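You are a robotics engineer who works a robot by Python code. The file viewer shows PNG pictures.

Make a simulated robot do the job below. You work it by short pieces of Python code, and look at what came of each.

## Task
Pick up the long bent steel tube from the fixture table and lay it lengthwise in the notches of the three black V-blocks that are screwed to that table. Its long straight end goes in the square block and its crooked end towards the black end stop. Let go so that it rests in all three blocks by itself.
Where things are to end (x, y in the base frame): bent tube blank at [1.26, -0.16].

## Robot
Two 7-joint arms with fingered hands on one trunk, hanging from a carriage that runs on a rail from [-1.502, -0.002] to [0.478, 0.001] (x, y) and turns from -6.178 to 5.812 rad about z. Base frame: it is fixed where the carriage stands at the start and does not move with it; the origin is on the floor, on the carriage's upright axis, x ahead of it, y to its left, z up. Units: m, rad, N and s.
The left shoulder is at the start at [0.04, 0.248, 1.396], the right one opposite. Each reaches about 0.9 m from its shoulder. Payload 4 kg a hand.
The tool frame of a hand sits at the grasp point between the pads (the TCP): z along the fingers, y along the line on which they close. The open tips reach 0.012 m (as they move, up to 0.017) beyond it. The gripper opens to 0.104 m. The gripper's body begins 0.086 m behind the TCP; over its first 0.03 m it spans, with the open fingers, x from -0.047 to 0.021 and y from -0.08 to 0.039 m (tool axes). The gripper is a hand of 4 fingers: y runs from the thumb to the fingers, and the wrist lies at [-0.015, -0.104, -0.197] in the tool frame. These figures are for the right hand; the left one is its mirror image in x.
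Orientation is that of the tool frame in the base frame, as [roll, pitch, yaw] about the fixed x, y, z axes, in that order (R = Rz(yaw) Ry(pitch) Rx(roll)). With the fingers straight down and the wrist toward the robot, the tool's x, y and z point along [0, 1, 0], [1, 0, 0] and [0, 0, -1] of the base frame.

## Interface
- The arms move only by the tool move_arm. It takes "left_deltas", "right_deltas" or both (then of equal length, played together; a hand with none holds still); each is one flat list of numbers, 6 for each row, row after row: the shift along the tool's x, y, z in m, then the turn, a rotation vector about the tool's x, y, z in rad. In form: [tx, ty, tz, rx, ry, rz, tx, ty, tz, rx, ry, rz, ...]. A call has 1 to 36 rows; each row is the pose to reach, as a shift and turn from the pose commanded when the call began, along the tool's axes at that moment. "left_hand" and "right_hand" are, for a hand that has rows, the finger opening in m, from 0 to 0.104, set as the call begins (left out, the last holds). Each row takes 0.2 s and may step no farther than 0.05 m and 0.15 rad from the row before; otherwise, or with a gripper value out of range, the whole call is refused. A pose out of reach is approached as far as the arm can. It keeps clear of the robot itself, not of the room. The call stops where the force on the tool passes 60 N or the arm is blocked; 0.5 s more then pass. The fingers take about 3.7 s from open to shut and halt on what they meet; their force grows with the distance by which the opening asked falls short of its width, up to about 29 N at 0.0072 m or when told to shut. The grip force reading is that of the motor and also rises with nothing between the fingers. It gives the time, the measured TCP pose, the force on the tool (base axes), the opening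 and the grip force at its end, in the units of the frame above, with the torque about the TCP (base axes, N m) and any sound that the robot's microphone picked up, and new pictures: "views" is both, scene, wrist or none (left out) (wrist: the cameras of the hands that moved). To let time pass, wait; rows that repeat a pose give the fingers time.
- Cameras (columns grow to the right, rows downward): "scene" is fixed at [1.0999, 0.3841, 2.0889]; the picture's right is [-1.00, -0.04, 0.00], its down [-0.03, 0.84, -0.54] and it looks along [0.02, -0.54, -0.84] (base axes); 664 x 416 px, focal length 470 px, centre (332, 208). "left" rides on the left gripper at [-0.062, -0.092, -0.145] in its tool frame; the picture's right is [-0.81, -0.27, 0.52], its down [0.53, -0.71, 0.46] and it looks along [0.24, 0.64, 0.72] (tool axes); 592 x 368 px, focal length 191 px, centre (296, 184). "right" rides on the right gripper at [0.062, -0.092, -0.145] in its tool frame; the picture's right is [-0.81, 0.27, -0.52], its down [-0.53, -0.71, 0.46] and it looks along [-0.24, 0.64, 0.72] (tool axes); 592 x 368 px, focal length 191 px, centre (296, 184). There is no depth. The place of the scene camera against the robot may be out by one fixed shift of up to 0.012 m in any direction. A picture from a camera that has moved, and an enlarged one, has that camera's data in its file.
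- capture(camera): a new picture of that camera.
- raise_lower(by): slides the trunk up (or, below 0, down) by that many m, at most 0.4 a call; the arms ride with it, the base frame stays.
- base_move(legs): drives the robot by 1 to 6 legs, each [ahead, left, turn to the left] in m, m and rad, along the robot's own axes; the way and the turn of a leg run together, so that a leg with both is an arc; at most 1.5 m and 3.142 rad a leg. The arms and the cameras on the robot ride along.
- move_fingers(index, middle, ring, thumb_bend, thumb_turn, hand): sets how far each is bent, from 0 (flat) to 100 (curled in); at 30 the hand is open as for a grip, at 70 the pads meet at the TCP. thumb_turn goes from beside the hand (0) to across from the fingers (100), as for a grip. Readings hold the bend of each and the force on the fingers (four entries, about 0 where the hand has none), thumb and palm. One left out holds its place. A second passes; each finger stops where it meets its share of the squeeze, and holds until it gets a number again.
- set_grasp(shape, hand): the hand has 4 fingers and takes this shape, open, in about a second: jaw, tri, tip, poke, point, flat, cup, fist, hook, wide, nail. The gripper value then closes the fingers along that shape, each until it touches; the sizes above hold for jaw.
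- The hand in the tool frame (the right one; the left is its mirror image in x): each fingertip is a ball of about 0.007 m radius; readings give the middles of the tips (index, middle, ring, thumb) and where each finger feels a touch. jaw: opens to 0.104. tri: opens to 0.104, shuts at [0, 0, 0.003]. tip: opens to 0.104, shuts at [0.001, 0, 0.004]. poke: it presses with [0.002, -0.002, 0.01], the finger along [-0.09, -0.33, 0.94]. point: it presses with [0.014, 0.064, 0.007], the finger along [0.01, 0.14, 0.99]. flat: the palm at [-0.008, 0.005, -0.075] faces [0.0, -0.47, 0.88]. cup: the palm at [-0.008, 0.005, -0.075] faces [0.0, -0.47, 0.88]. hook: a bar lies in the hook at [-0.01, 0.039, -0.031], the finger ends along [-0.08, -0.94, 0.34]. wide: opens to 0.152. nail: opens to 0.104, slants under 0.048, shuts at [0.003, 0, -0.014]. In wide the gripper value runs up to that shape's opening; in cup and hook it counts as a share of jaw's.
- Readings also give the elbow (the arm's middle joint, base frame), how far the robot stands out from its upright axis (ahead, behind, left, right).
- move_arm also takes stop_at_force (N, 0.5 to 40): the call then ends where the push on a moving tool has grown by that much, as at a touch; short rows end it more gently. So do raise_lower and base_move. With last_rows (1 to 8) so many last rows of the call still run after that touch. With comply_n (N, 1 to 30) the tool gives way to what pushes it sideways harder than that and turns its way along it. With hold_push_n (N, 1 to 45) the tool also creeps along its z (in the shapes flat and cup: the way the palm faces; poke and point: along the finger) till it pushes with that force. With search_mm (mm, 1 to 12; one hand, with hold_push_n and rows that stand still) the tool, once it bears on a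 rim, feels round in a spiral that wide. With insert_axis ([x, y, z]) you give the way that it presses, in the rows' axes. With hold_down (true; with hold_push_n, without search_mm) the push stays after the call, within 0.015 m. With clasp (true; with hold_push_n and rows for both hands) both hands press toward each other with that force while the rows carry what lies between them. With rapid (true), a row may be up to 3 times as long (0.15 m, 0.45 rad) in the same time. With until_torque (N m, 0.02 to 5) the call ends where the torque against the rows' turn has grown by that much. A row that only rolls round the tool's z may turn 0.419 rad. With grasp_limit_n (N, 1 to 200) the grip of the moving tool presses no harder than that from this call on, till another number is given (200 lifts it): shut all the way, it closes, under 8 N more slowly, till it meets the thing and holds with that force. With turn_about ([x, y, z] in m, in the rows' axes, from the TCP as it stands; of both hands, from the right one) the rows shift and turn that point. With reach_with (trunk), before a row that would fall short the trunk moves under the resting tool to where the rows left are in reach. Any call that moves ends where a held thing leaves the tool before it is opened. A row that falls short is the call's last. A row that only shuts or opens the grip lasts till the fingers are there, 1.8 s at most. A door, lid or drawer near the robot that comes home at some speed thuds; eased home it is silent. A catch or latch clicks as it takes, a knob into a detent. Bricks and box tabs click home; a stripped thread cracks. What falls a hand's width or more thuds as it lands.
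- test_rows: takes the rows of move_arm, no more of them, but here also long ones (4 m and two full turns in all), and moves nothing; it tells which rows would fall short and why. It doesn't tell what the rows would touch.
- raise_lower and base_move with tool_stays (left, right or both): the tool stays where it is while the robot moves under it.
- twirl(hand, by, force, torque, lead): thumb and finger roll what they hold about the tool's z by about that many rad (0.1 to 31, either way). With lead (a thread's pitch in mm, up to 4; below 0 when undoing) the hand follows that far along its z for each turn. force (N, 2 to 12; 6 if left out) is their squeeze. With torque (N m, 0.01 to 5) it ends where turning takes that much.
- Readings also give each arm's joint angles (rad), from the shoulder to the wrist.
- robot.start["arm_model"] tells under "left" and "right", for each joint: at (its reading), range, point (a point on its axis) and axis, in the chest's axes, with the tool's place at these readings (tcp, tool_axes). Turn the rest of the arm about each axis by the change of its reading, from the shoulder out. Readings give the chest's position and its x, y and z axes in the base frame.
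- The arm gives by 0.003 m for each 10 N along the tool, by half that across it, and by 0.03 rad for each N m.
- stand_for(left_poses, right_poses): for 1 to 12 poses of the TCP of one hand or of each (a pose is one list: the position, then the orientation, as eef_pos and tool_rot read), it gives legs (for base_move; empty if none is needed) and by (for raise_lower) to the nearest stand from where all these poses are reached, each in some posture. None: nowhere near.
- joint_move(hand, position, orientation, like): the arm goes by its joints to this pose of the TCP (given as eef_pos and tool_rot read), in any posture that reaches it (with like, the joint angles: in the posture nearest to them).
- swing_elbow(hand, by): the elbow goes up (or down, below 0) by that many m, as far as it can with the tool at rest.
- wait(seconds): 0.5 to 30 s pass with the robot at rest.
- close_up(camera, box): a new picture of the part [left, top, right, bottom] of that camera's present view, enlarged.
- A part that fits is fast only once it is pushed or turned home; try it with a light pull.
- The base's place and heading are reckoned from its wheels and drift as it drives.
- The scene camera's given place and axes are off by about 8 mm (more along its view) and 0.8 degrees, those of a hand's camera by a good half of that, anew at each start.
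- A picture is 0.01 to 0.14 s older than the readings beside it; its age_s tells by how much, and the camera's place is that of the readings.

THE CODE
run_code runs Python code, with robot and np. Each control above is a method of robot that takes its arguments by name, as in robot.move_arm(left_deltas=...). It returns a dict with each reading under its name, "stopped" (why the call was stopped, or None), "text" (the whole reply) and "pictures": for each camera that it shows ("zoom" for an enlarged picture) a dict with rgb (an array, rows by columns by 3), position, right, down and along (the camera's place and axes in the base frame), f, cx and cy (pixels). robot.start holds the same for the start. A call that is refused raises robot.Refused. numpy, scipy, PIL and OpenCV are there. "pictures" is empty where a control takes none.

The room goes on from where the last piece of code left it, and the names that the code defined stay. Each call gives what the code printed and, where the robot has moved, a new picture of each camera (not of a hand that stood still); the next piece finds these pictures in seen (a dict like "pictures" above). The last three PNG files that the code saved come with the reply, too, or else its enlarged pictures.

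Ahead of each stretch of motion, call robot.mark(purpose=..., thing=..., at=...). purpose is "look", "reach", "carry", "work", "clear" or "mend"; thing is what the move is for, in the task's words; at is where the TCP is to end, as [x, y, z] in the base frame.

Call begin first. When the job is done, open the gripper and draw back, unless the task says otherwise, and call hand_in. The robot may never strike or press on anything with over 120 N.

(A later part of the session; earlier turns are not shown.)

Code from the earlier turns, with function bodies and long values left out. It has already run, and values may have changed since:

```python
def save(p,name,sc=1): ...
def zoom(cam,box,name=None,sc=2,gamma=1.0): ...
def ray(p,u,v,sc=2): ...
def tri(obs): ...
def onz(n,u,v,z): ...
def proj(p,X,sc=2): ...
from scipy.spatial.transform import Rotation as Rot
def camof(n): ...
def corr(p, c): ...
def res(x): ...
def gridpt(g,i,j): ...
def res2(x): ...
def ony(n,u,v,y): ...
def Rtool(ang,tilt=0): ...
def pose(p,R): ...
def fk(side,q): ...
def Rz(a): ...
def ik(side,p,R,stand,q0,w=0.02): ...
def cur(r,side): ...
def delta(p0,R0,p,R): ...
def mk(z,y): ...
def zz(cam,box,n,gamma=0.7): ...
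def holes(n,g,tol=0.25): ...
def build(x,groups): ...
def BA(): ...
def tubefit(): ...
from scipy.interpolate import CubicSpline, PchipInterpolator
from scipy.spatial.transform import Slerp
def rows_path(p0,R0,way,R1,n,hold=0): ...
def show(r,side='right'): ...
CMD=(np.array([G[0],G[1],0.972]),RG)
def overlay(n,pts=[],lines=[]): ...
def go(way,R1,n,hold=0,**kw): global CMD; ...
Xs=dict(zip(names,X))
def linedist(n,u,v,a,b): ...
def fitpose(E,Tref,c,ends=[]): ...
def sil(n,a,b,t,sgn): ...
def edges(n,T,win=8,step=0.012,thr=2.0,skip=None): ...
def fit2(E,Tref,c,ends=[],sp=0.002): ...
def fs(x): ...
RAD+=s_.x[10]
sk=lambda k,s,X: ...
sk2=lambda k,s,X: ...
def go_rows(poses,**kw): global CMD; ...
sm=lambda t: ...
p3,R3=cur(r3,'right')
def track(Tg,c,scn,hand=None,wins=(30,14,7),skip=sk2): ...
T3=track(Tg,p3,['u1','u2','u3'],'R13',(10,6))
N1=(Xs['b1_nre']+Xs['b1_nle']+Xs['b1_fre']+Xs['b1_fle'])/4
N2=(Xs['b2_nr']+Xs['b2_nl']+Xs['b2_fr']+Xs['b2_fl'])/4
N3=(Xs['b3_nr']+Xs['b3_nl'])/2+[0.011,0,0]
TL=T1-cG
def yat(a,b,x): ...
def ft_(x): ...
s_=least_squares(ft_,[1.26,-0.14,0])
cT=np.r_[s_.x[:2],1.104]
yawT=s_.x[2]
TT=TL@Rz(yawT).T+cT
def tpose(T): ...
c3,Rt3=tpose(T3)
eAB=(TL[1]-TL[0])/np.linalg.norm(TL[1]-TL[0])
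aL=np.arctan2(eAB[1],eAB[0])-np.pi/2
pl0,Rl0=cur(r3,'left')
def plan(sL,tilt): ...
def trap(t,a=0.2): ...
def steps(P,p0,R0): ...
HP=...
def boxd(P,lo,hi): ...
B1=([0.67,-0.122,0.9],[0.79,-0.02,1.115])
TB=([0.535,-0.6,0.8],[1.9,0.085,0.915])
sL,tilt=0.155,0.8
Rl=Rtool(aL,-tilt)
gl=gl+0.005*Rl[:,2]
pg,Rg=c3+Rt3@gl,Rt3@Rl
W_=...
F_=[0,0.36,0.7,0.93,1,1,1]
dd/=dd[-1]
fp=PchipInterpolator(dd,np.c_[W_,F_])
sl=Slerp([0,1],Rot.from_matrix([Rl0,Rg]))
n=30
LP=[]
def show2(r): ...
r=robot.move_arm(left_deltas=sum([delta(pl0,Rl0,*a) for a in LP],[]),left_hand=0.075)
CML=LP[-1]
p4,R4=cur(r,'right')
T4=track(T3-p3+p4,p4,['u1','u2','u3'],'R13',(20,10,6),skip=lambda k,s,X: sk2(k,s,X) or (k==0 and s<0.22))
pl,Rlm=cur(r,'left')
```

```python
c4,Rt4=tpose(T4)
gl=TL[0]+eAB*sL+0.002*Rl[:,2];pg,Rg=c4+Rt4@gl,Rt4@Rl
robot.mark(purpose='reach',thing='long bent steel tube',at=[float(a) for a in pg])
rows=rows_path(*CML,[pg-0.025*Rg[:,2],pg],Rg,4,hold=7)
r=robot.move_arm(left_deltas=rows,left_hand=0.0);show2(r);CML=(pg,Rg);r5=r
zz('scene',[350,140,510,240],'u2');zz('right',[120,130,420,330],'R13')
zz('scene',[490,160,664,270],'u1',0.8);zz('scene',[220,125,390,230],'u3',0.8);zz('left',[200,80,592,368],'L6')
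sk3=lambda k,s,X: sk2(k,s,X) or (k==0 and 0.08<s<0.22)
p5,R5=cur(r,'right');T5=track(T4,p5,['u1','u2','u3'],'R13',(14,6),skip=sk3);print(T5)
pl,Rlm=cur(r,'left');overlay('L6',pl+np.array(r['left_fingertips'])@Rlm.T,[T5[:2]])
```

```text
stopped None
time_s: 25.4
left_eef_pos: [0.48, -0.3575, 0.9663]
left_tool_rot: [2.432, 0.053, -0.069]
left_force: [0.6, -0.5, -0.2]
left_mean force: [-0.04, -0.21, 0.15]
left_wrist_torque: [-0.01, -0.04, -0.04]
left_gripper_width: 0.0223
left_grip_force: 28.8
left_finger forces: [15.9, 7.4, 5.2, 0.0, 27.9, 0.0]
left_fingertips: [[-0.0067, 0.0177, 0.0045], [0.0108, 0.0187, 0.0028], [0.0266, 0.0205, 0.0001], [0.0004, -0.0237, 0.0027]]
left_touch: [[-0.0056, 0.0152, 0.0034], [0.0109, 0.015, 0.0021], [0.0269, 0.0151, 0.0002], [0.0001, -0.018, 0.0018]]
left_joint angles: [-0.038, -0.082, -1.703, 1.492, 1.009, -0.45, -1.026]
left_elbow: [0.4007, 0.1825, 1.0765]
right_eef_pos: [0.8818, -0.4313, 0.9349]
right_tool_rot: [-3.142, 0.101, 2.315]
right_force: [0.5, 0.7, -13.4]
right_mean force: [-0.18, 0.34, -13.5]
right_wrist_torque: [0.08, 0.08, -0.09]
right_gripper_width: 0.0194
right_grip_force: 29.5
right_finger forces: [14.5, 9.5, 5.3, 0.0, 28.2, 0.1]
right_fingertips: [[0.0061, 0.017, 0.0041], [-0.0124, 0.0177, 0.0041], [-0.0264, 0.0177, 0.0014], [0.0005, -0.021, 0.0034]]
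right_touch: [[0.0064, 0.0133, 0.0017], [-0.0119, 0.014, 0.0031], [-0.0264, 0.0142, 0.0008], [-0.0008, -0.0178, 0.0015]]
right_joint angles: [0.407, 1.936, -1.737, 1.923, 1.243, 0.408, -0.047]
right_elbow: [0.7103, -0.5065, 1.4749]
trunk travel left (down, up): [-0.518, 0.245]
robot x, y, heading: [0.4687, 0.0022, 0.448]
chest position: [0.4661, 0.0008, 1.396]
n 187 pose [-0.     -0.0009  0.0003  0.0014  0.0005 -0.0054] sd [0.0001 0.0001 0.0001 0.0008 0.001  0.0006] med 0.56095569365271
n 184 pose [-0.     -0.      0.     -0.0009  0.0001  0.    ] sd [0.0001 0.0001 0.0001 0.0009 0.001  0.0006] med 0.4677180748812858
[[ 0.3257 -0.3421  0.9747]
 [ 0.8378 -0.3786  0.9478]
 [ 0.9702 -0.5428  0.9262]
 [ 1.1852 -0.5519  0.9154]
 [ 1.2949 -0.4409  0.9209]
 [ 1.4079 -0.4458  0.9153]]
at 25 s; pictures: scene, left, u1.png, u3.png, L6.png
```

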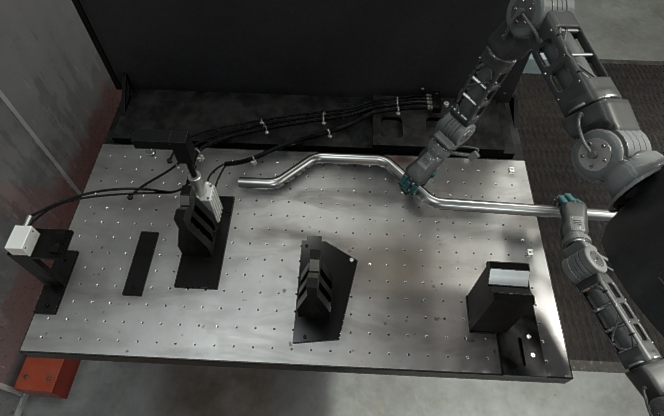

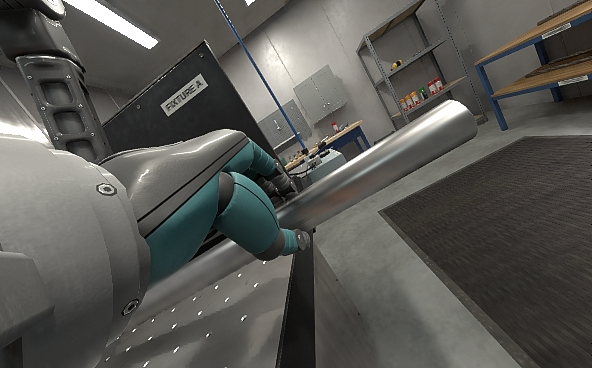

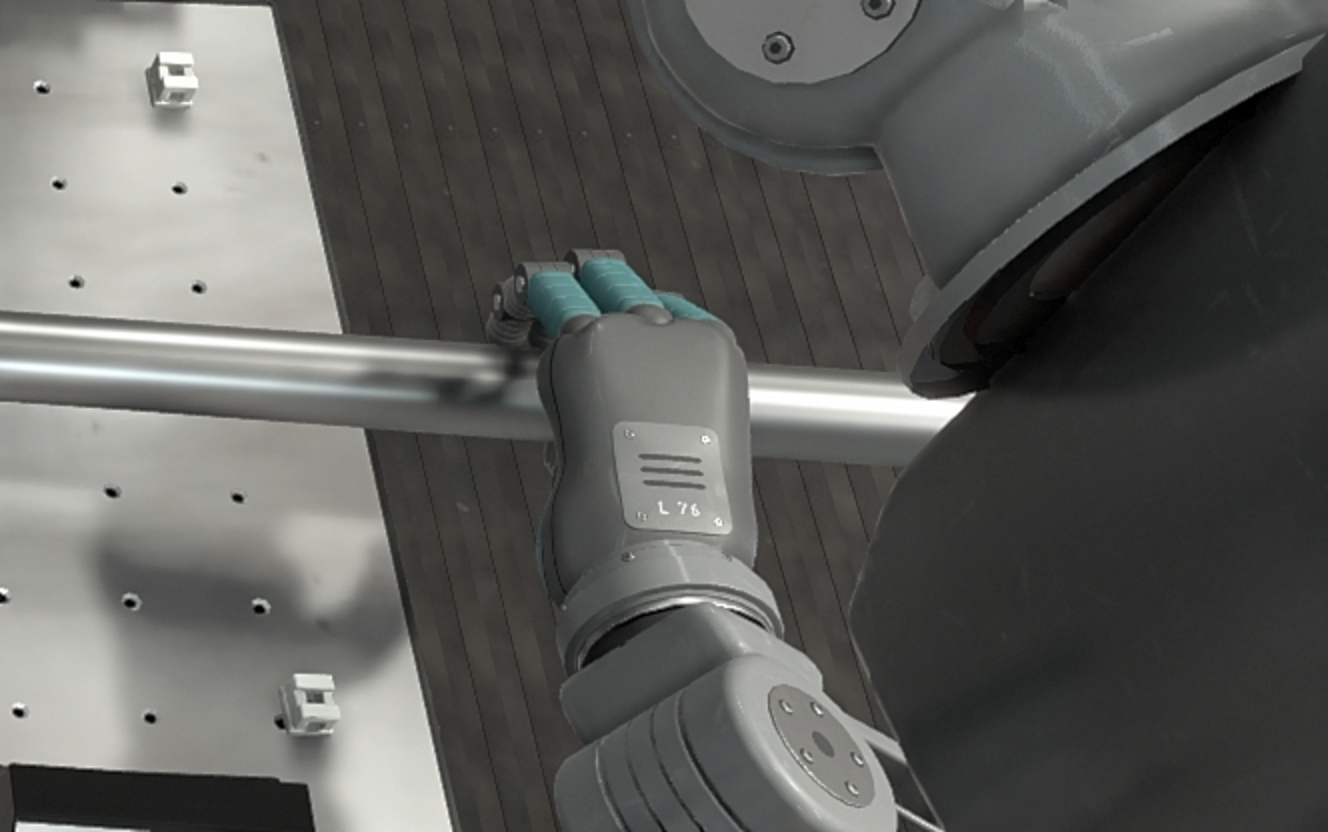

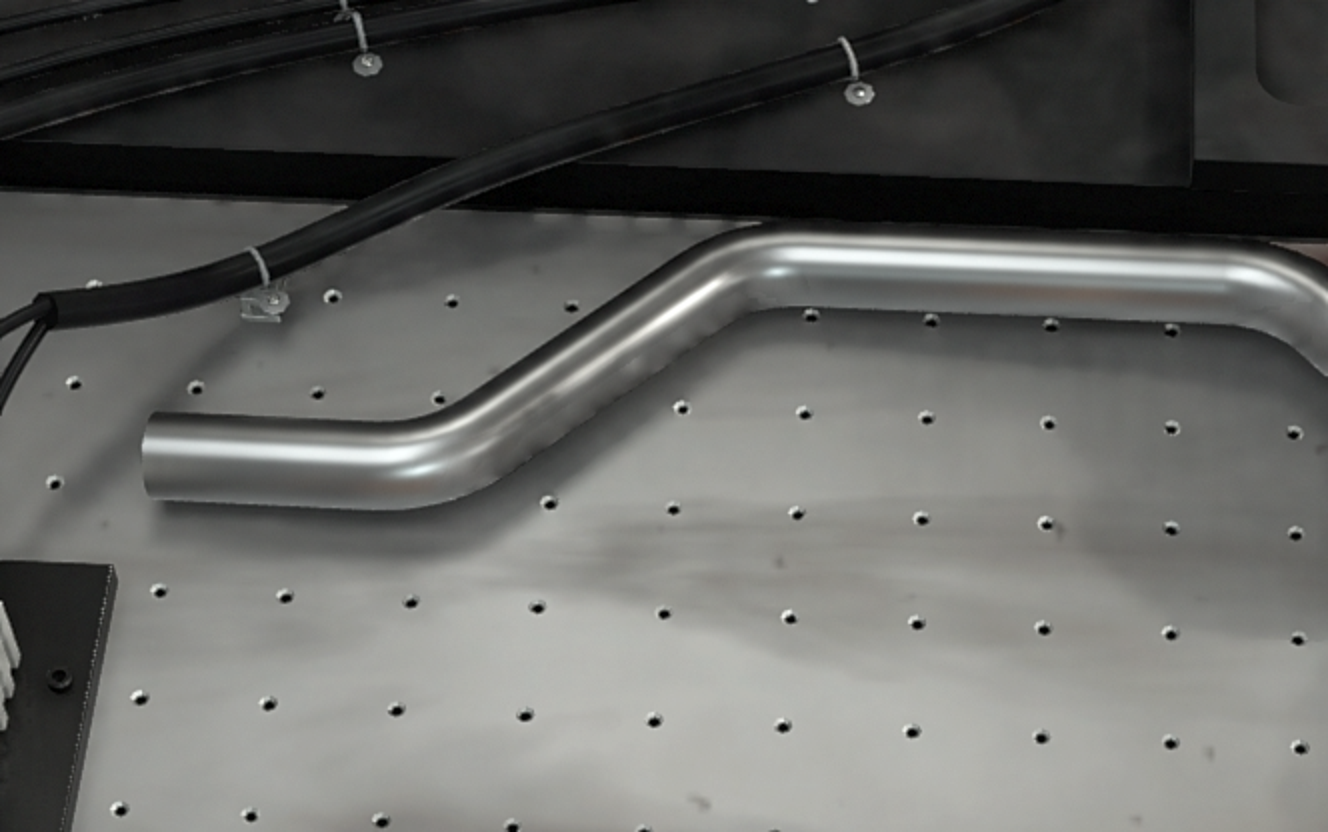

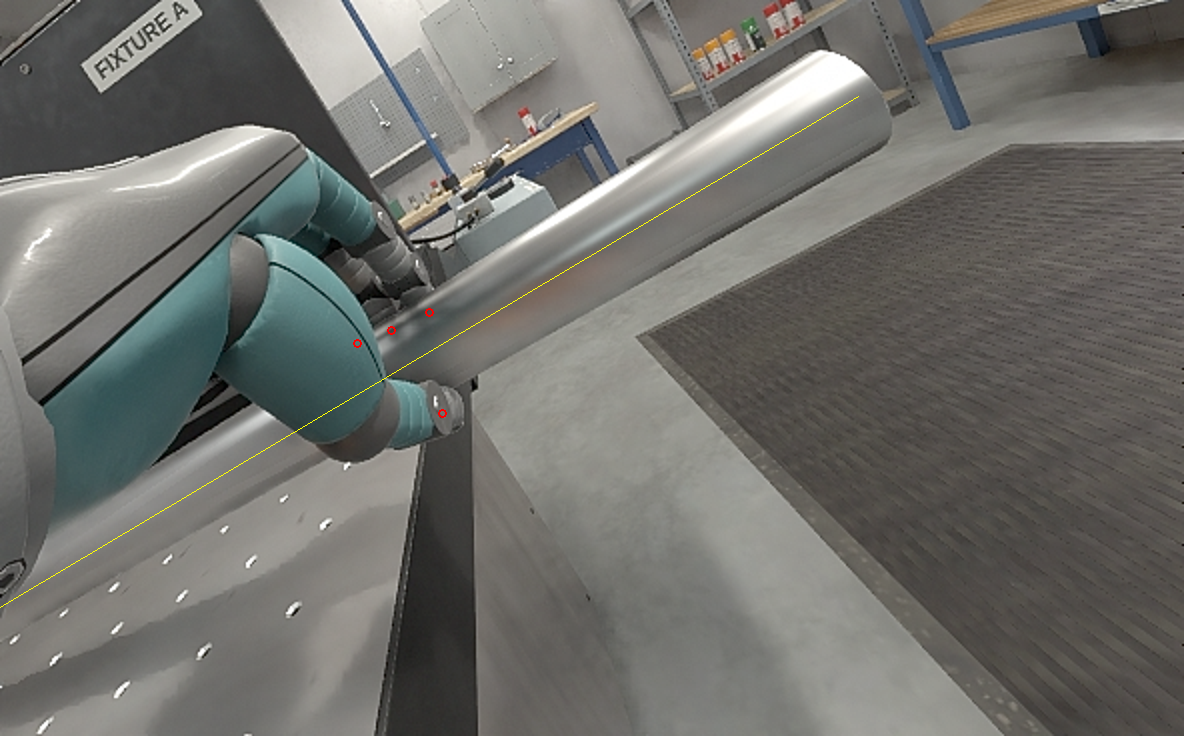

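```python
c5,Rt5=tpose(T5)
def attach(c,Rt):
    global ATT,TP
    ATT=[(Rt.T@(h[0]-c),Rt.T@h[1]) for h in (CML,CMD)];TP=(c,Rt)
def hands(c,Rt): return [(c+Rt@a,Rt@b) for a,b in ATT]
def both_rows(tp):
    H_=[hands(*a) for a in tp]
    return dict(left_deltas=sum([delta(*CML,*h[0]) for h in H_],[]),right_deltas=sum([delta(*CMD,*h[1]) for h in H_],[])),H_
def tube_path(way,R1,n,a=0.3):
    P=np.array([TP[0]]+list(way));d=np.r_[0,np.cumsum(np.linalg.norm(np.diff(P,axis=0),axis=1))];d/=d[-1]
    f=PchipInterpolator(d,P);sl=Slerp([0,1],Rot.from_matrix([TP[1],R1]))
    return [(f(min(1,trap(k/n,a))),sl(min(1,trap(k/n,a))).as_matrix()) for k in range(1,n+1)]
def go_both(tp,**kw):
    global CML,CMD,TP
    rows,H_=both_rows(tp);t=robot.test_rows(**rows)
    if not t['text'].startswith('every'): print('NOT MOVED',t['text']);return None
    r=robot.move_arm(**rows,**kw);show2(r)
    if r['stopped']: CML,CMD=cur(r,'left'),cur(r,'right')
    else: CML,CMD=H_[-1];TP=tp[-1]
    return r
attach(c5,Rt5)
first=c5+[-0.002,0.015,0.045]
CW=[c5+[0,0.08,0.2],c5+[0.012,0.16,0.218],c5+[0.06,0.21,0.225],c5+[0.13,0.25,0.23],np.r_[cT[0]-0.12,cT[1],1.168],np.r_[cT[:2],1.145]]
ok=False
for up in [0.11,0.13]:
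    t=robot.test_rows(**both_rows([(first,Rz(yawT))]+[(w-[0,0,up],Rz(yawT)) for w in CW+[cT]])[0]);print(up,t['text'].split('left fingertips')[0]);ok|=t['text'].startswith('every')
if ok:
    robot.mark(purpose='carry',thing='long bent steel tube',at=[float(a) for a in hands(cT,Rz(yawT))[1][0]])
    r=go_both(tube_path([first],Rz(yawT),7,0.45));r6=r
    zz('scene',[350,130,510,230],'u2');zz('right',[120,130,420,330],'R13')
    zz('scene',[490,160,664,270],'u1',0.8);zz('scene',[215,115,385,220],'u3',0.8)
    T6=track(TL@TP[1].T+TP[0],TP[0],['u1','u2','u3'],'R13',(25,12,6),skip=sk3);print(T6);c6,Rt6=tpose(T6);print(c6-TP[0],Rot.from_matrix(Rt6).as_rotvec())
    overlay('u3',[],[T6]);overlay('u1',[],[T6])
```

```text
0.11 every row is in reach

0.13 every row is in reach

stopped None
time_s: 27.2
left_eef_pos: [0.4736, -0.3579, 0.9866]
left_tool_rot: [2.343, -0.001, -0.032]
left_force: [-2.0, -1.1, 1.5]
left_wrist_torque: [0.01, -0.07, -0.06]
left_gripper_width: 0.0223
left_grip_force: 29.2
left_finger forces: [16.3, 7.6, 5.2, 0.0, 27.9, 0.1]
left_fingertips: [[-0.0076, 0.0176, 0.0042], [0.0108, 0.0187, 0.0028], [0.0266, 0.0205, 0.0001], [-0.0004, -0.022, 0.0033]]
left_touch: [[-0.0072, 0.0144, 0.0028], [0.0117, 0.0151, 0.0021], [0.027, 0.0149, -0.0002], [-0.001, -0.0183, 0.0018]]
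left_joint angles: [-0.166, -0.033, -1.618, 1.538, 1.101, -0.452, -1.293]
left_elbow: [0.3634, 0.1808, 1.0761]
right_eef_pos: [0.8786, -0.4167, 0.98]
right_tool_rot: [-3.112, 0.2, 2.361]
right_force: [2.1, -0.1, -15.5]
right_wrist_torque: [0.09, 0.1, -0.04]
right_gripper_width: 0.0193
right_grip_force: 28.9
right_finger forces: [14.8, 10.2, 5.9, 0.1, 28.0, 0.0]
right_fingertips: [[0.0061, 0.017, 0.0041], [-0.0124, 0.0177, 0.0041], [-0.0264, 0.0177, 0.0014], [0.0005, -0.021, 0.0034]]
right_touch: [[0.0054, 0.0128, 0.0013], [-0.0112, 0.0147, 0.003], [-0.0258, 0.014, 0.0011], [-0.0002, -0.0185, 0.0009]]
right_joint angles: [0.487, 2.087, -1.733, 2.112, 1.45, 0.295, -0.361]
right_elbow: [0.6786, -0.504, 1.5118]
trunk travel left (down, up): [-0.518, 0.245]
robot x, y, heading: [0.4687, 0.0022, 0.448]
chest position: [0.4661, 0.0009, 1.3953]
n 191 pose [-0.0004  0.0003  0.0002  0.0023 -0.0005  0.0039] sd [0.0003 0.0001 0.0001 0.0011 0.0014 0.0009] med 0.9018120294574175
n 160 pose [-0.0003  0.0001  0.0001 -0.0002 -0.0007  0.0005] sd [0.0002 0.0001 0.0001 0.001  0.0011 0.0007] med 0.5417384847106275
n 178 pose [ 0.     -0.     -0.      0.0002  0.0001 -0.0001] sd [0.0002 0.0001 0.0001 0.001  0.0011 0.0007] med 0.5199413761959766
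[[ 0.3189 -0.3506  0.9853]
 [ 0.8328 -0.365   0.9858]
 [ 0.9731 -0.5239  0.9856]
 [ 1.1885 -0.5238  0.9858]
 [ 1.2929 -0.4076  0.9862]
 [ 1.4044 -0.4076  0.9863]]
[-0.0007  0.0004  0.0002] [ 0.0023 -0.001   0.0016]
at 27 s; pictures: scene, right, left, R13.png, u3.png, u1.png
```

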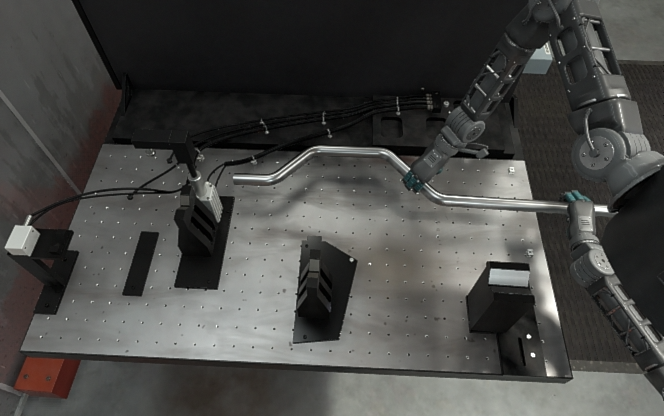

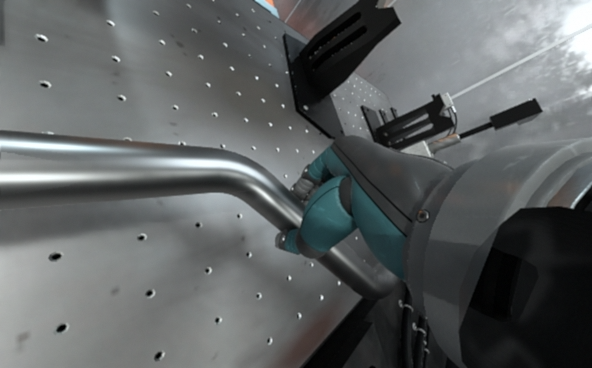

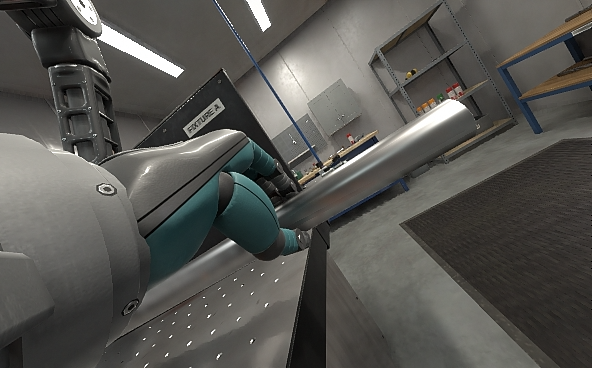

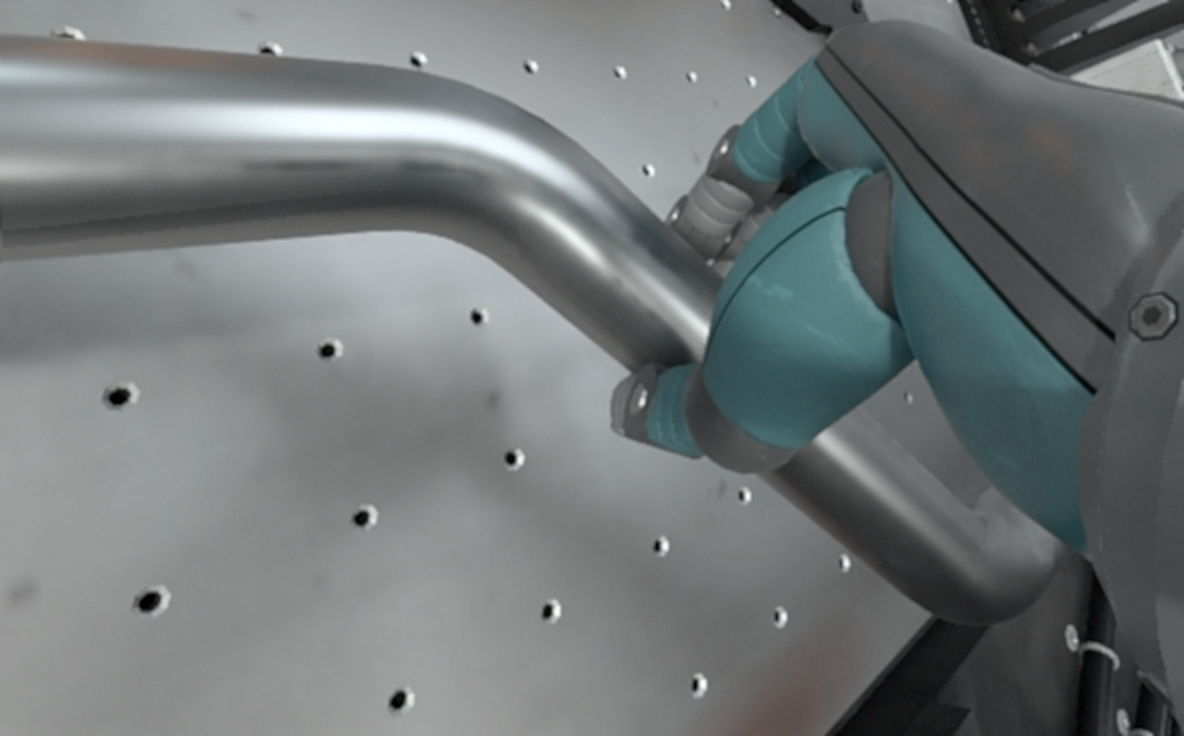

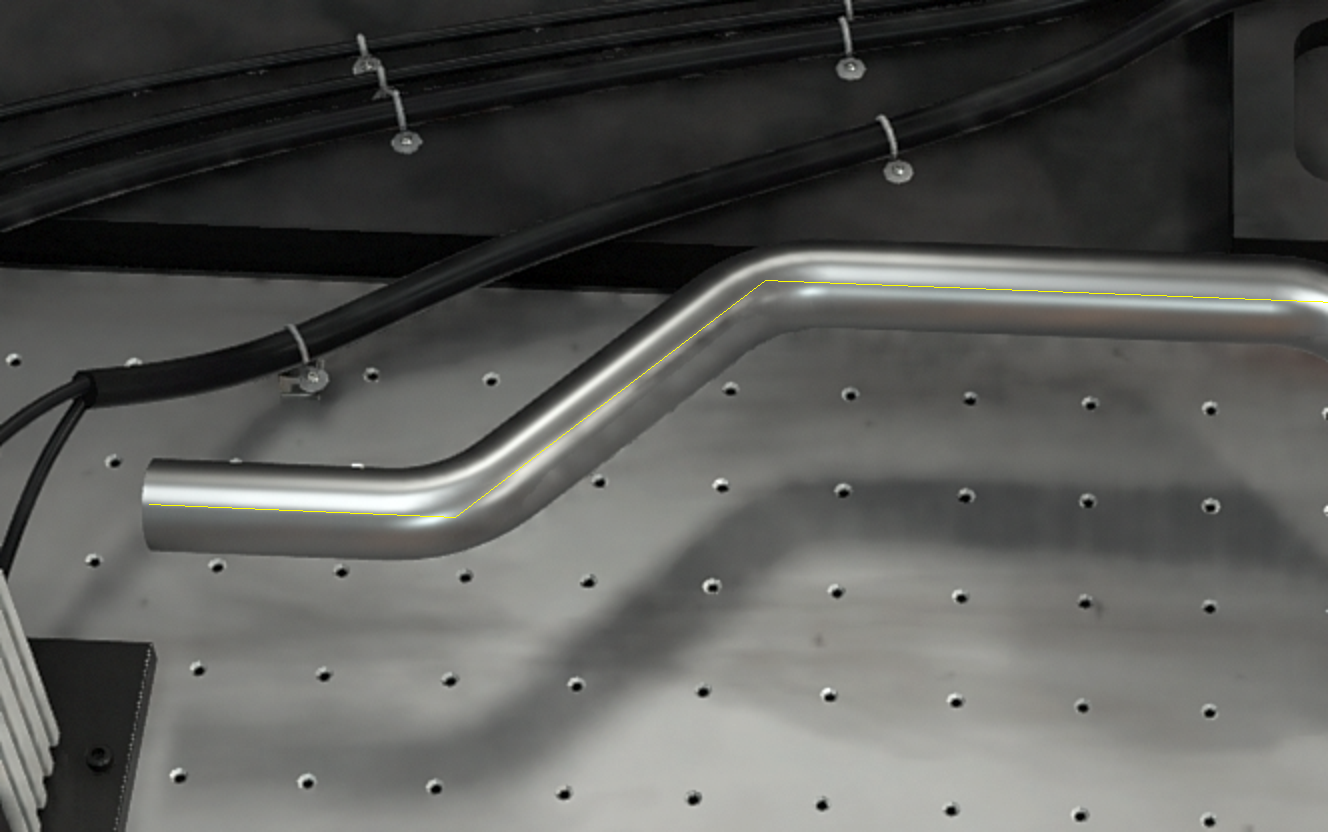

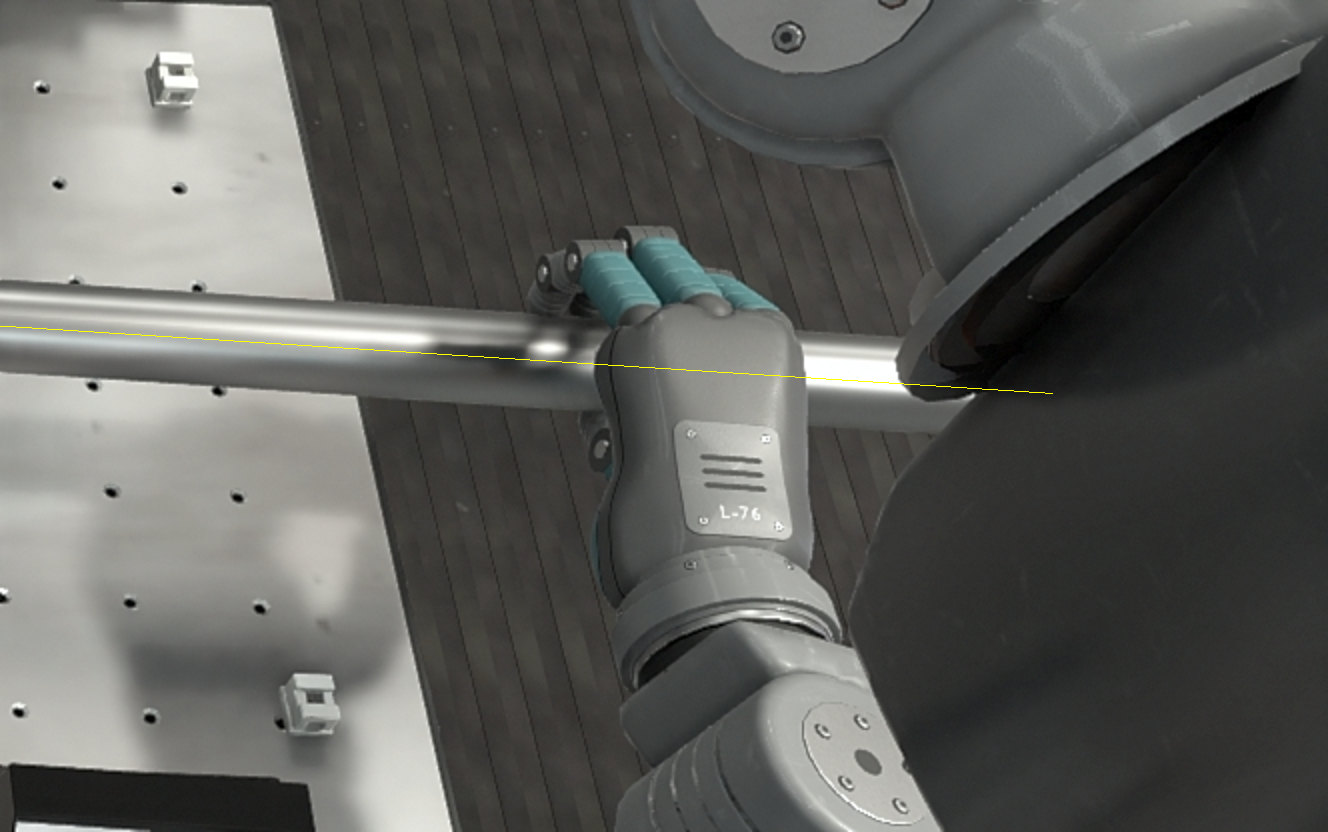

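```python
up=0.12
sav=(CML,CMD,TP)
CML=(CML[0]+[0,0,up],CML[1]);CMD=(CMD[0]+[0,0,up],CMD[1]);TP=(TP[0]+[0,0,up],TP[1])
CW=[c5+[0,0.085,0.205],c5+[0.015,0.165,0.222],c5+[0.065,0.222,0.23],c5+[0.14,0.262,0.232],np.r_[cT[0]-0.12,cT[1],1.168],np.r_[cT[:2],1.145]]
tp=tube_path(CW,Rz(yawT),27,0.25)
dense=np.concatenate([np.linspace(TL[k],TL[k+1],60) for k in range(5)])
BX=dict(b1=B1,b2=([1.11,-0.137,0.9],[1.2,-0.035,1.11]),b3=([1.44,-0.3,0.9],[1.53,-0.195,1.108]),clamp=([1.45,-0.355,0.9],[1.5,-0.308,1.25]),arm=([1.45,-0.355,1.17],[1.59,-0.308,1.25]),stop=([1.74,-0.17,0.9],[1.86,-0.09,1.107]),white=([1.811,-0.16,0.9],[1.86,-0.09,1.125]))
for k,b in BX.items(): print(k,round(min(boxd(c+dense@Rt.T,*b) for c,Rt in tp)-RAD,3),end='; ')
HPc=np.array([[x,y,z] for x in(-0.024,0.047) for y,z in[(-0.035,0.012),(-0.06,-0.04),(-0.08,-0.1),(0.03,0.012)]]+[[-0.075,-0.11,-0.145],[0.015,-0.14,-0.16]])
print('left hand',min(boxd(hands(*a)[0][0]+HPc@hands(*a)[0][1].T,*B1) for a in tp))
robot.mark(purpose='carry',thing='long bent steel tube',at=[float(a) for a in hands(cT,Rz(yawT))[1][0]])
r=robot.raise_lower(by=up)
print(r['stopped'],cur(r,'left')[0]-CML[0],cur(r,'right')[0]-CMD[0],r['left_force'],r['right_force'])
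clear=min(min(boxd(c+dense@Rt.T,*b) for c,Rt in tp)-RAD for b in BX.values())
if not r['stopped'] and np.linalg.norm(cur(r,'right')[0]-CMD[0])<0.006 and clear>0.005:
    r=go_both(tp);r7=r
```

```text
b1 0.013; b2 0.018; b3 0.02; clamp 0.023; arm 0.025; stop 0.021; white 0.009; left hand 0.007540380150897086
None [-0.0015 -0.003   0.0022] [-0.0005  0.0006 -0.0029] [0.0, 0.4, 0.8] [-0.2, -0.1, -15.1]
stopped None
time_s: 37.8
left_eef_pos: [0.861, -0.082, 1.1433]
left_tool_rot: [2.345, 0.003, -0.034]
left_force: [-3.8, 0.4, 0.8]
left_wrist_torque: [0.05, -0.04, 0.0]
left_gripper_width: 0.0222
left_grip_force: 29.1
left_finger forces: [16.2, 7.8, 4.6, 0.0, 27.3, 0.0]
left_fingertips: [[-0.0076, 0.0176, 0.0042], [0.0095, 0.0182, 0.0035], [0.0284, 0.02, 0.0004], [-0.0006, -0.0226, 0.0031]]
left_touch: [[-0.0069, 0.0144, 0.0035], [0.01, 0.0155, 0.0026], [0.0281, 0.0151, -0.0018], [-0.0011, -0.0185, 0.002]]
left_joint angles: [0.525, -0.026, -1.014, 1.223, 1.869, -1.114, -1.534]
left_elbow: [0.5686, 0.2896, 1.2435]
right_eef_pos: [1.2651, -0.1396, 1.136]
right_tool_rot: [-3.103, 0.194, 2.362]
right_force: [5.8, -0.4, -14.4]
right_wrist_torque: [0.01, 0.11, -0.01]
right_gripper_width: 0.0194
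right_grip_force: 29.5
right_finger forces: [16.3, 10.2, 5.0, 0.0, 26.0, 0.1]
right_fingertips: [[0.0042, 0.0174, 0.0034], [-0.011, 0.0175, 0.0042], [-0.0282, 0.0182, 0.0009], [0.0005, -0.021, 0.0034]]
right_touch: [[0.0033, 0.014, 0.0022], [-0.0111, 0.0142, 0.0034], [-0.0276, 0.0132, 0.001], [-0.0012, -0.017, 0.0014]]
right_joint angles: [0.784, 0.899, -0.78, 1.164, 1.089, -0.864, -0.305]
right_elbow: [0.8653, -0.3478, 1.3786]
trunk travel left (down, up): [-0.638, 0.125]
robot x, y, heading: [0.4687, 0.0022, 0.448]
chest position: [0.466, 0.0008, 1.5162]
at 38 s; pictures: scene, right, left
```

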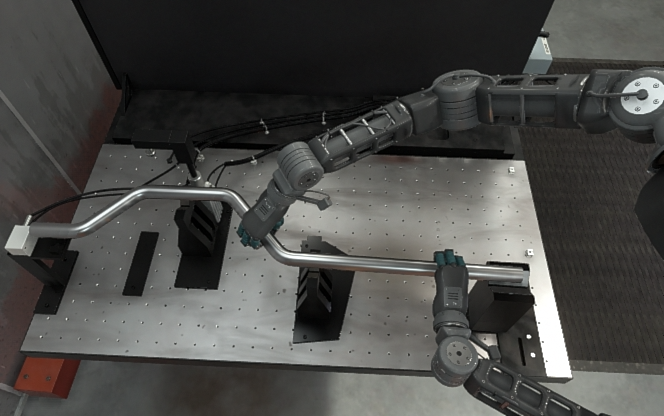

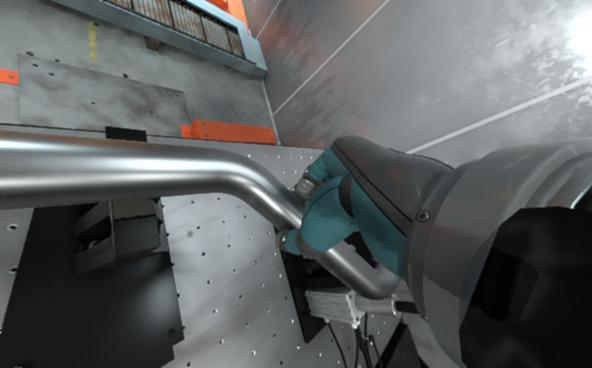

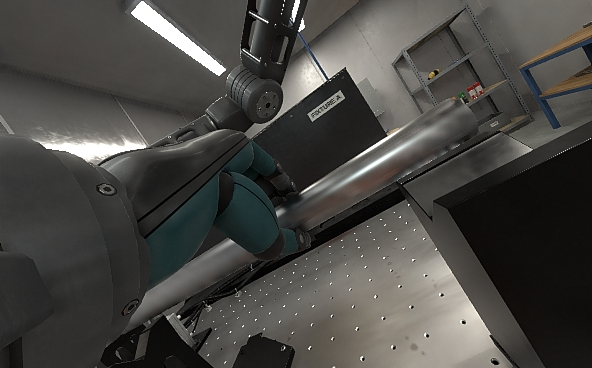

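```python
def look(guess,hand=True):
    zz('scene',[260,210,430,315],'v2',0.7)
    if hand: zz('right',[120,130,420,330],'R13')
    zz('scene',[400,220,570,325],'v1',0.7);zz('scene',[110,150,280,255],'v3',0.7);zz('scene',[0,180,150,275],'v4',0.7)
    T=track(guess,tpose(guess)[0],['v1','v2','v3','v4'],'R13' if hand else None,(25,12,6),skip=sk3 if hand else None)
    print(T);c,Rt=tpose(T);print('c',c,'rot',Rot.from_matrix(Rt).as_rotvec(),'\nto target\n',TT-T)
    for n in ['v1','v3','v4']: overlay(n,[N1,N2,N3],[T])
    return T
T7=look(TL@TP[1].T+TP[0]+cur(r7,'right')[0]-CMD[0])
print(cur(r7,'left')[0]-CML[0],cur(r7,'right')[0]-CMD[0])
for k,a in [('b1',Xs['b1_nre']),('b1',Xs['b1_nle'])]:print(a)
print('b2 edges',tri([('b2',627,238),('R4',619,228),('L4',1060,100)])[0],tri([('b2',615,364),('R4',550,137),('L4',840,176)])[0])
print('b3 edges',tri([('b3',542,447),('Lstop',1063,118)])[0],tri([('b3',520,531),('Lstop',918,251)])[0])
```

```text
n 190 pose [ 0.0016 -0.0025  0.0025 -0.0033  0.0068 -0.0016] sd [0.0001 0.0001 0.0001 0.0011 0.0008 0.0004] med 0.6403181650247585
n 186 pose [ 0.     -0.     -0.      0.0001 -0.0001  0.0001] sd [0.0001 0.0001 0.0001 0.0011 0.0007 0.0004] med 0.46344401944079827
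n 187 pose [-0.      0.     -0.      0.0003 -0.0002  0.0001] sd [0.0001 0.0001 0.0001 0.0011 0.0007 0.0004] med 0.4932278440331235
[[ 0.7064 -0.0719  1.1461]
 [ 1.2202 -0.0894  1.1428]
 [ 1.3596 -0.2491  1.1423]
 [ 1.575  -0.2502  1.1409]
 [ 1.6801 -0.1346  1.1399]
 [ 1.7916 -0.1353  1.1392]]
c [ 1.2671 -0.1431  1.1426] rot [-0.0029  0.0065 -0.0042] 
to target
 [[ 0.0023  0.0012 -0.0421]
 [ 0.0024  0.0019 -0.0388]
 [ 0.0026  0.0021 -0.0383]
 [ 0.0026  0.0025 -0.0369]
 [ 0.0024  0.0026 -0.0359]
 [ 0.0024  0.0028 -0.0352]]
[-0.0023 -0.0035  0.0002] [-0.0041  0.0005 -0.0049]
[ 0.6739 -0.0985  1.1135]
[ 0.6759 -0.0408  1.1133]
b2 edges [ 1.1425 -0.1075  1.1067] [ 1.1436 -0.0626  1.1074]
b3 edges [ 1.4724 -0.2679  1.1048] [ 1.4722 -0.2253  1.1058]
at 38 s; pictures: v1.png, v3.png, v4.png
```

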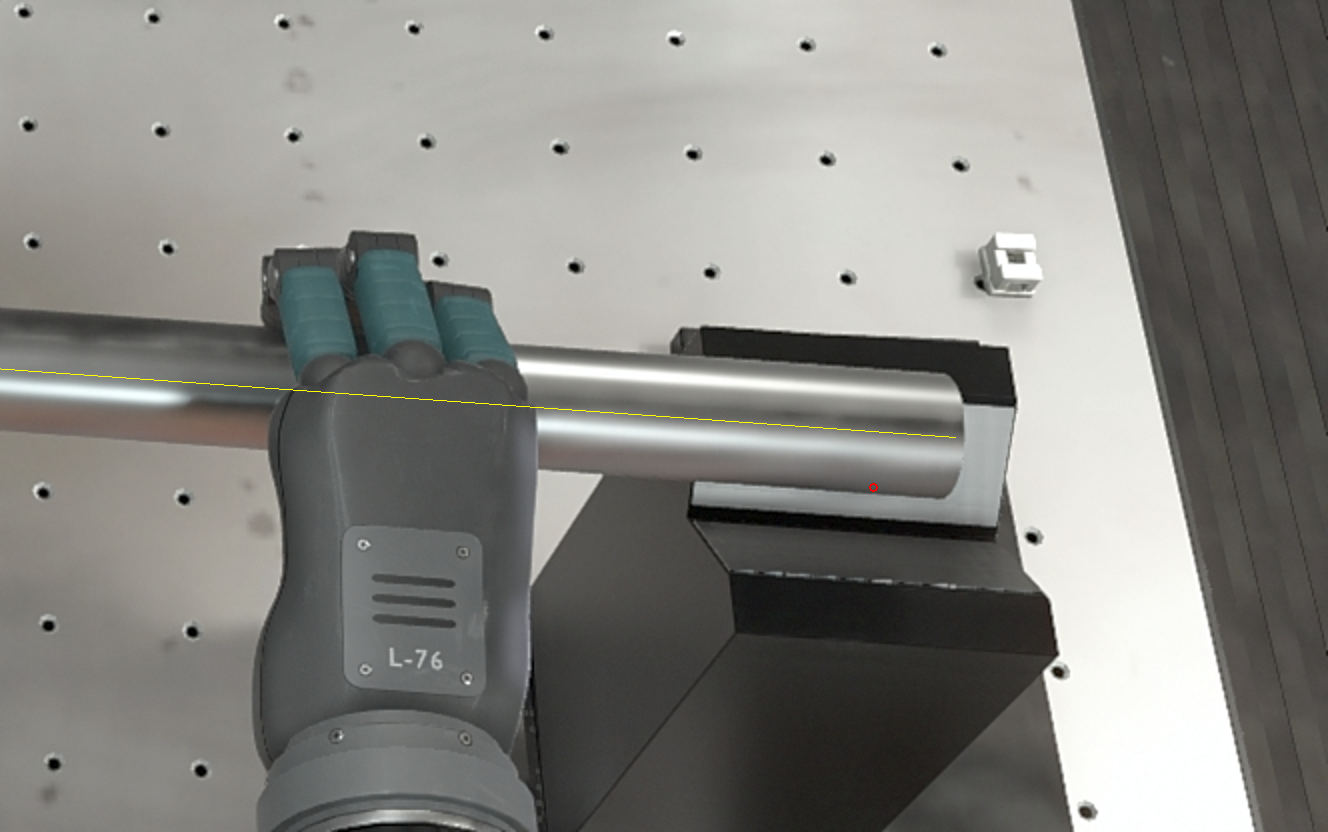

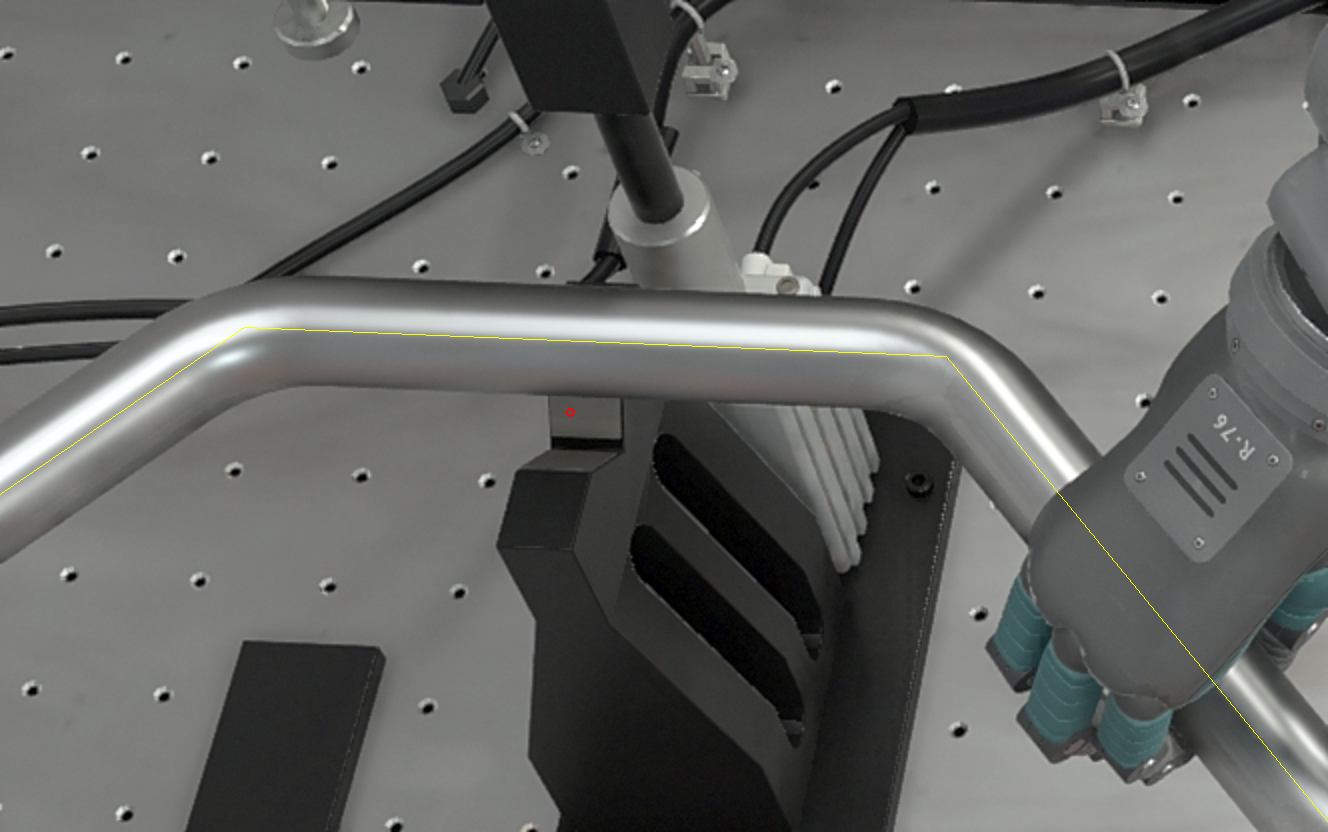

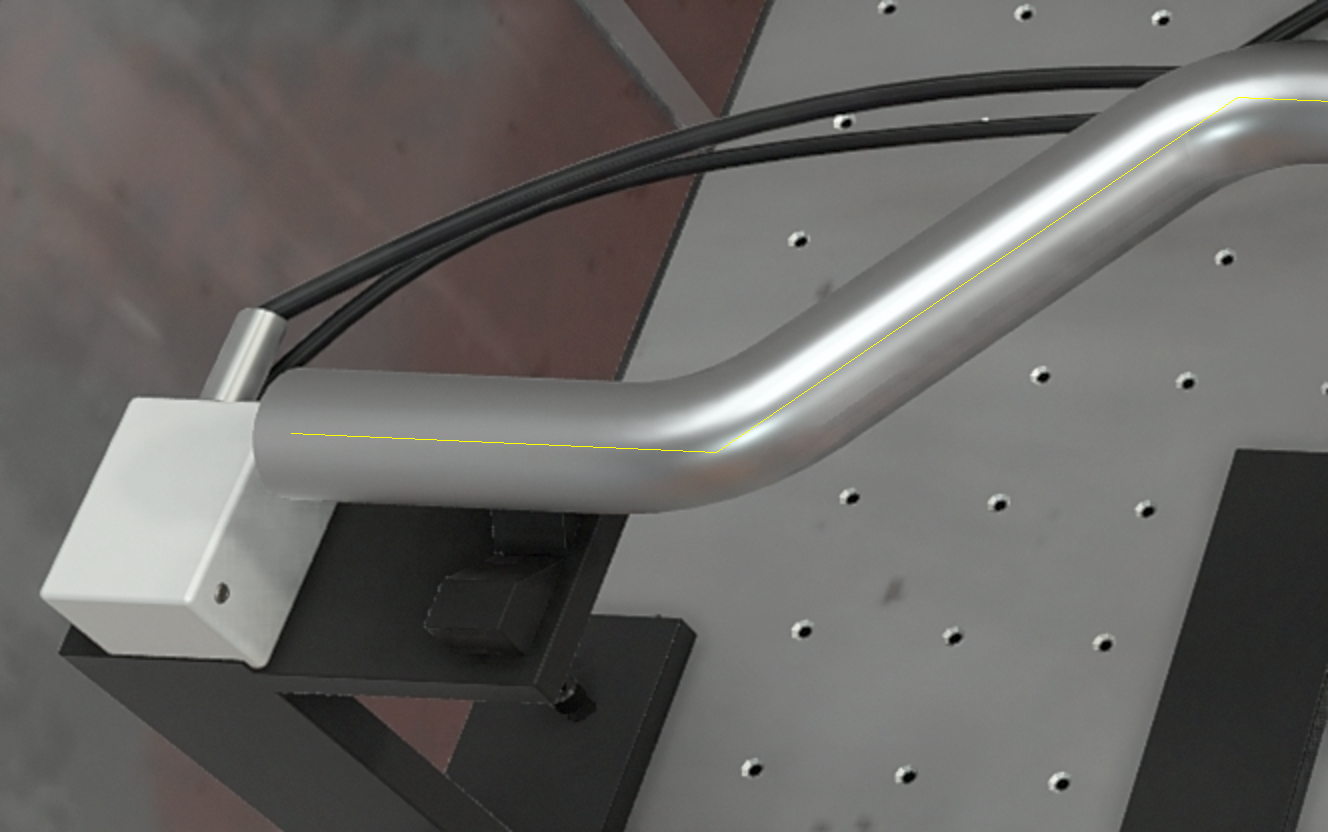

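```python
c7,Rt7=tpose(T7);attach(c7,Rt7)
ATT[0]=(ATT[0][0]+[-0.0008,0,0],ATT[0][1]);ATT[1]=(ATT[1][0]+[0.0008,0,0],ATT[1][1])
cE=np.array([cT[0]+0.003,cT[1],1.102]);RE=Rot.from_rotvec([0,0.003,yawT]).as_matrix()
robot.mark(purpose='carry',thing='long bent steel tube',at=[float(a) for a in hands(cE,RE)[1][0]])
tp=tube_path([cE+[0,0,0.018],cE],RE,10,0.35)
r=go_both(tp,stop_at_force=11);r8=r
T8=look(TL@RE.T+cE+[0,0,0.005])
```

```text
stopped None
time_s: 40.5
left_eef_pos: [0.8671, -0.08, 1.1055]
left_tool_rot: [2.337, 0.0, -0.032]
left_force: [1.1, -0.7, 6.0]
left_wrist_torque: [-0.05, -0.08, -0.02]
left_gripper_width: 0.0216
left_grip_force: 29.6
left_finger forces: [15.6, 7.7, 5.3, 0.0, 24.1, 0.0]
left_fingertips: [[-0.0076, 0.0176, 0.0042], [0.0109, 0.0189, 0.0049], [0.0284, 0.02, 0.0004], [0.0003, -0.022, 0.0017]]
left_touch: [[-0.0067, 0.0154, 0.0032], [0.0108, 0.0147, 0.0022], [0.0273, 0.0162, -0.0017], [0.0002, -0.0167, 0.0011]]
left_joint angles: [0.616, -0.026, -1.173, 1.061, 2.098, -1.054, -1.717]
left_elbow: [0.5895, 0.2923, 1.2572]
right_eef_pos: [1.2737, -0.1378, 1.1014]
right_tool_rot: [-3.113, 0.2, 2.361]
right_force: [-5.5, -0.3, -8.3]
right_wrist_torque: [-0.01, 0.07, 0.02]
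right_gripper_width: 0.0194
right_grip_force: 29.3
right_finger forces: [13.4, 9.0, 4.2, 0.0, 28.9, 0.1]
right_fingertips: [[0.0051, 0.0159, 0.0036], [-0.0114, 0.0166, 0.0043], [-0.0282, 0.0182, 0.0009], [-0.0001, -0.0225, 0.0032]]
right_touch: [[0.0045, 0.013, 0.0016], [-0.0111, 0.0129, 0.0018], [-0.0278, 0.0133, -0.0002], [-0.0013, -0.0184, 0.0]]
right_joint angles: [0.778, 0.833, -0.791, 1.051, 1.089, -0.789, -0.37]
right_elbow: [0.8697, -0.3295, 1.3646]
trunk travel left (down, up): [-0.638, 0.125]
robot x, y, heading: [0.4686, 0.0022, 0.448]
chest position: [0.4661, 0.0005, 1.5162]
n 188 pose [ 0.0017  0.0002  0.0009  0.0052 -0.0066  0.0021] sd [0.0002 0.0001 0.0001 0.0011 0.0009 0.0004] med 0.7126960534575584
n 179 pose [-0.0001  0.      0.0001 -0.0002  0.      0.0001] sd [0.0002 0.0001 0.0001 0.001  0.0008 0.0004] med 0.43991932821906693
n 177 pose [-0.      0.      0.      0.0004 -0.0002  0.0001] sd [0.0002 0.0001 0.0001 0.001  0.0008 0.0004] med 0.3796042604914049
[[ 0.7133 -0.0719  1.1062]
 [ 1.2271 -0.0874  1.1081]
 [ 1.3671 -0.2466  1.1077]
 [ 1.5825 -0.2469  1.1086]
 [ 1.6872 -0.1309  1.1096]
 [ 1.7986 -0.1312  1.11  ]]
c [ 1.2742 -0.141   1.108 ] rot [ 0.0054 -0.0038 -0.0004] 
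to target
 [[-0.0045  0.0011 -0.0022]
 [-0.0045 -0.0001 -0.0041]
 [-0.0049 -0.0004 -0.0037]
 [-0.0049 -0.0009 -0.0046]
 [-0.0046 -0.0011 -0.0056]
 [-0.0046 -0.0014 -0.006 ]]
at 40 s; pictures: scene, right, left, v1.png, v3.png, v4.png
```

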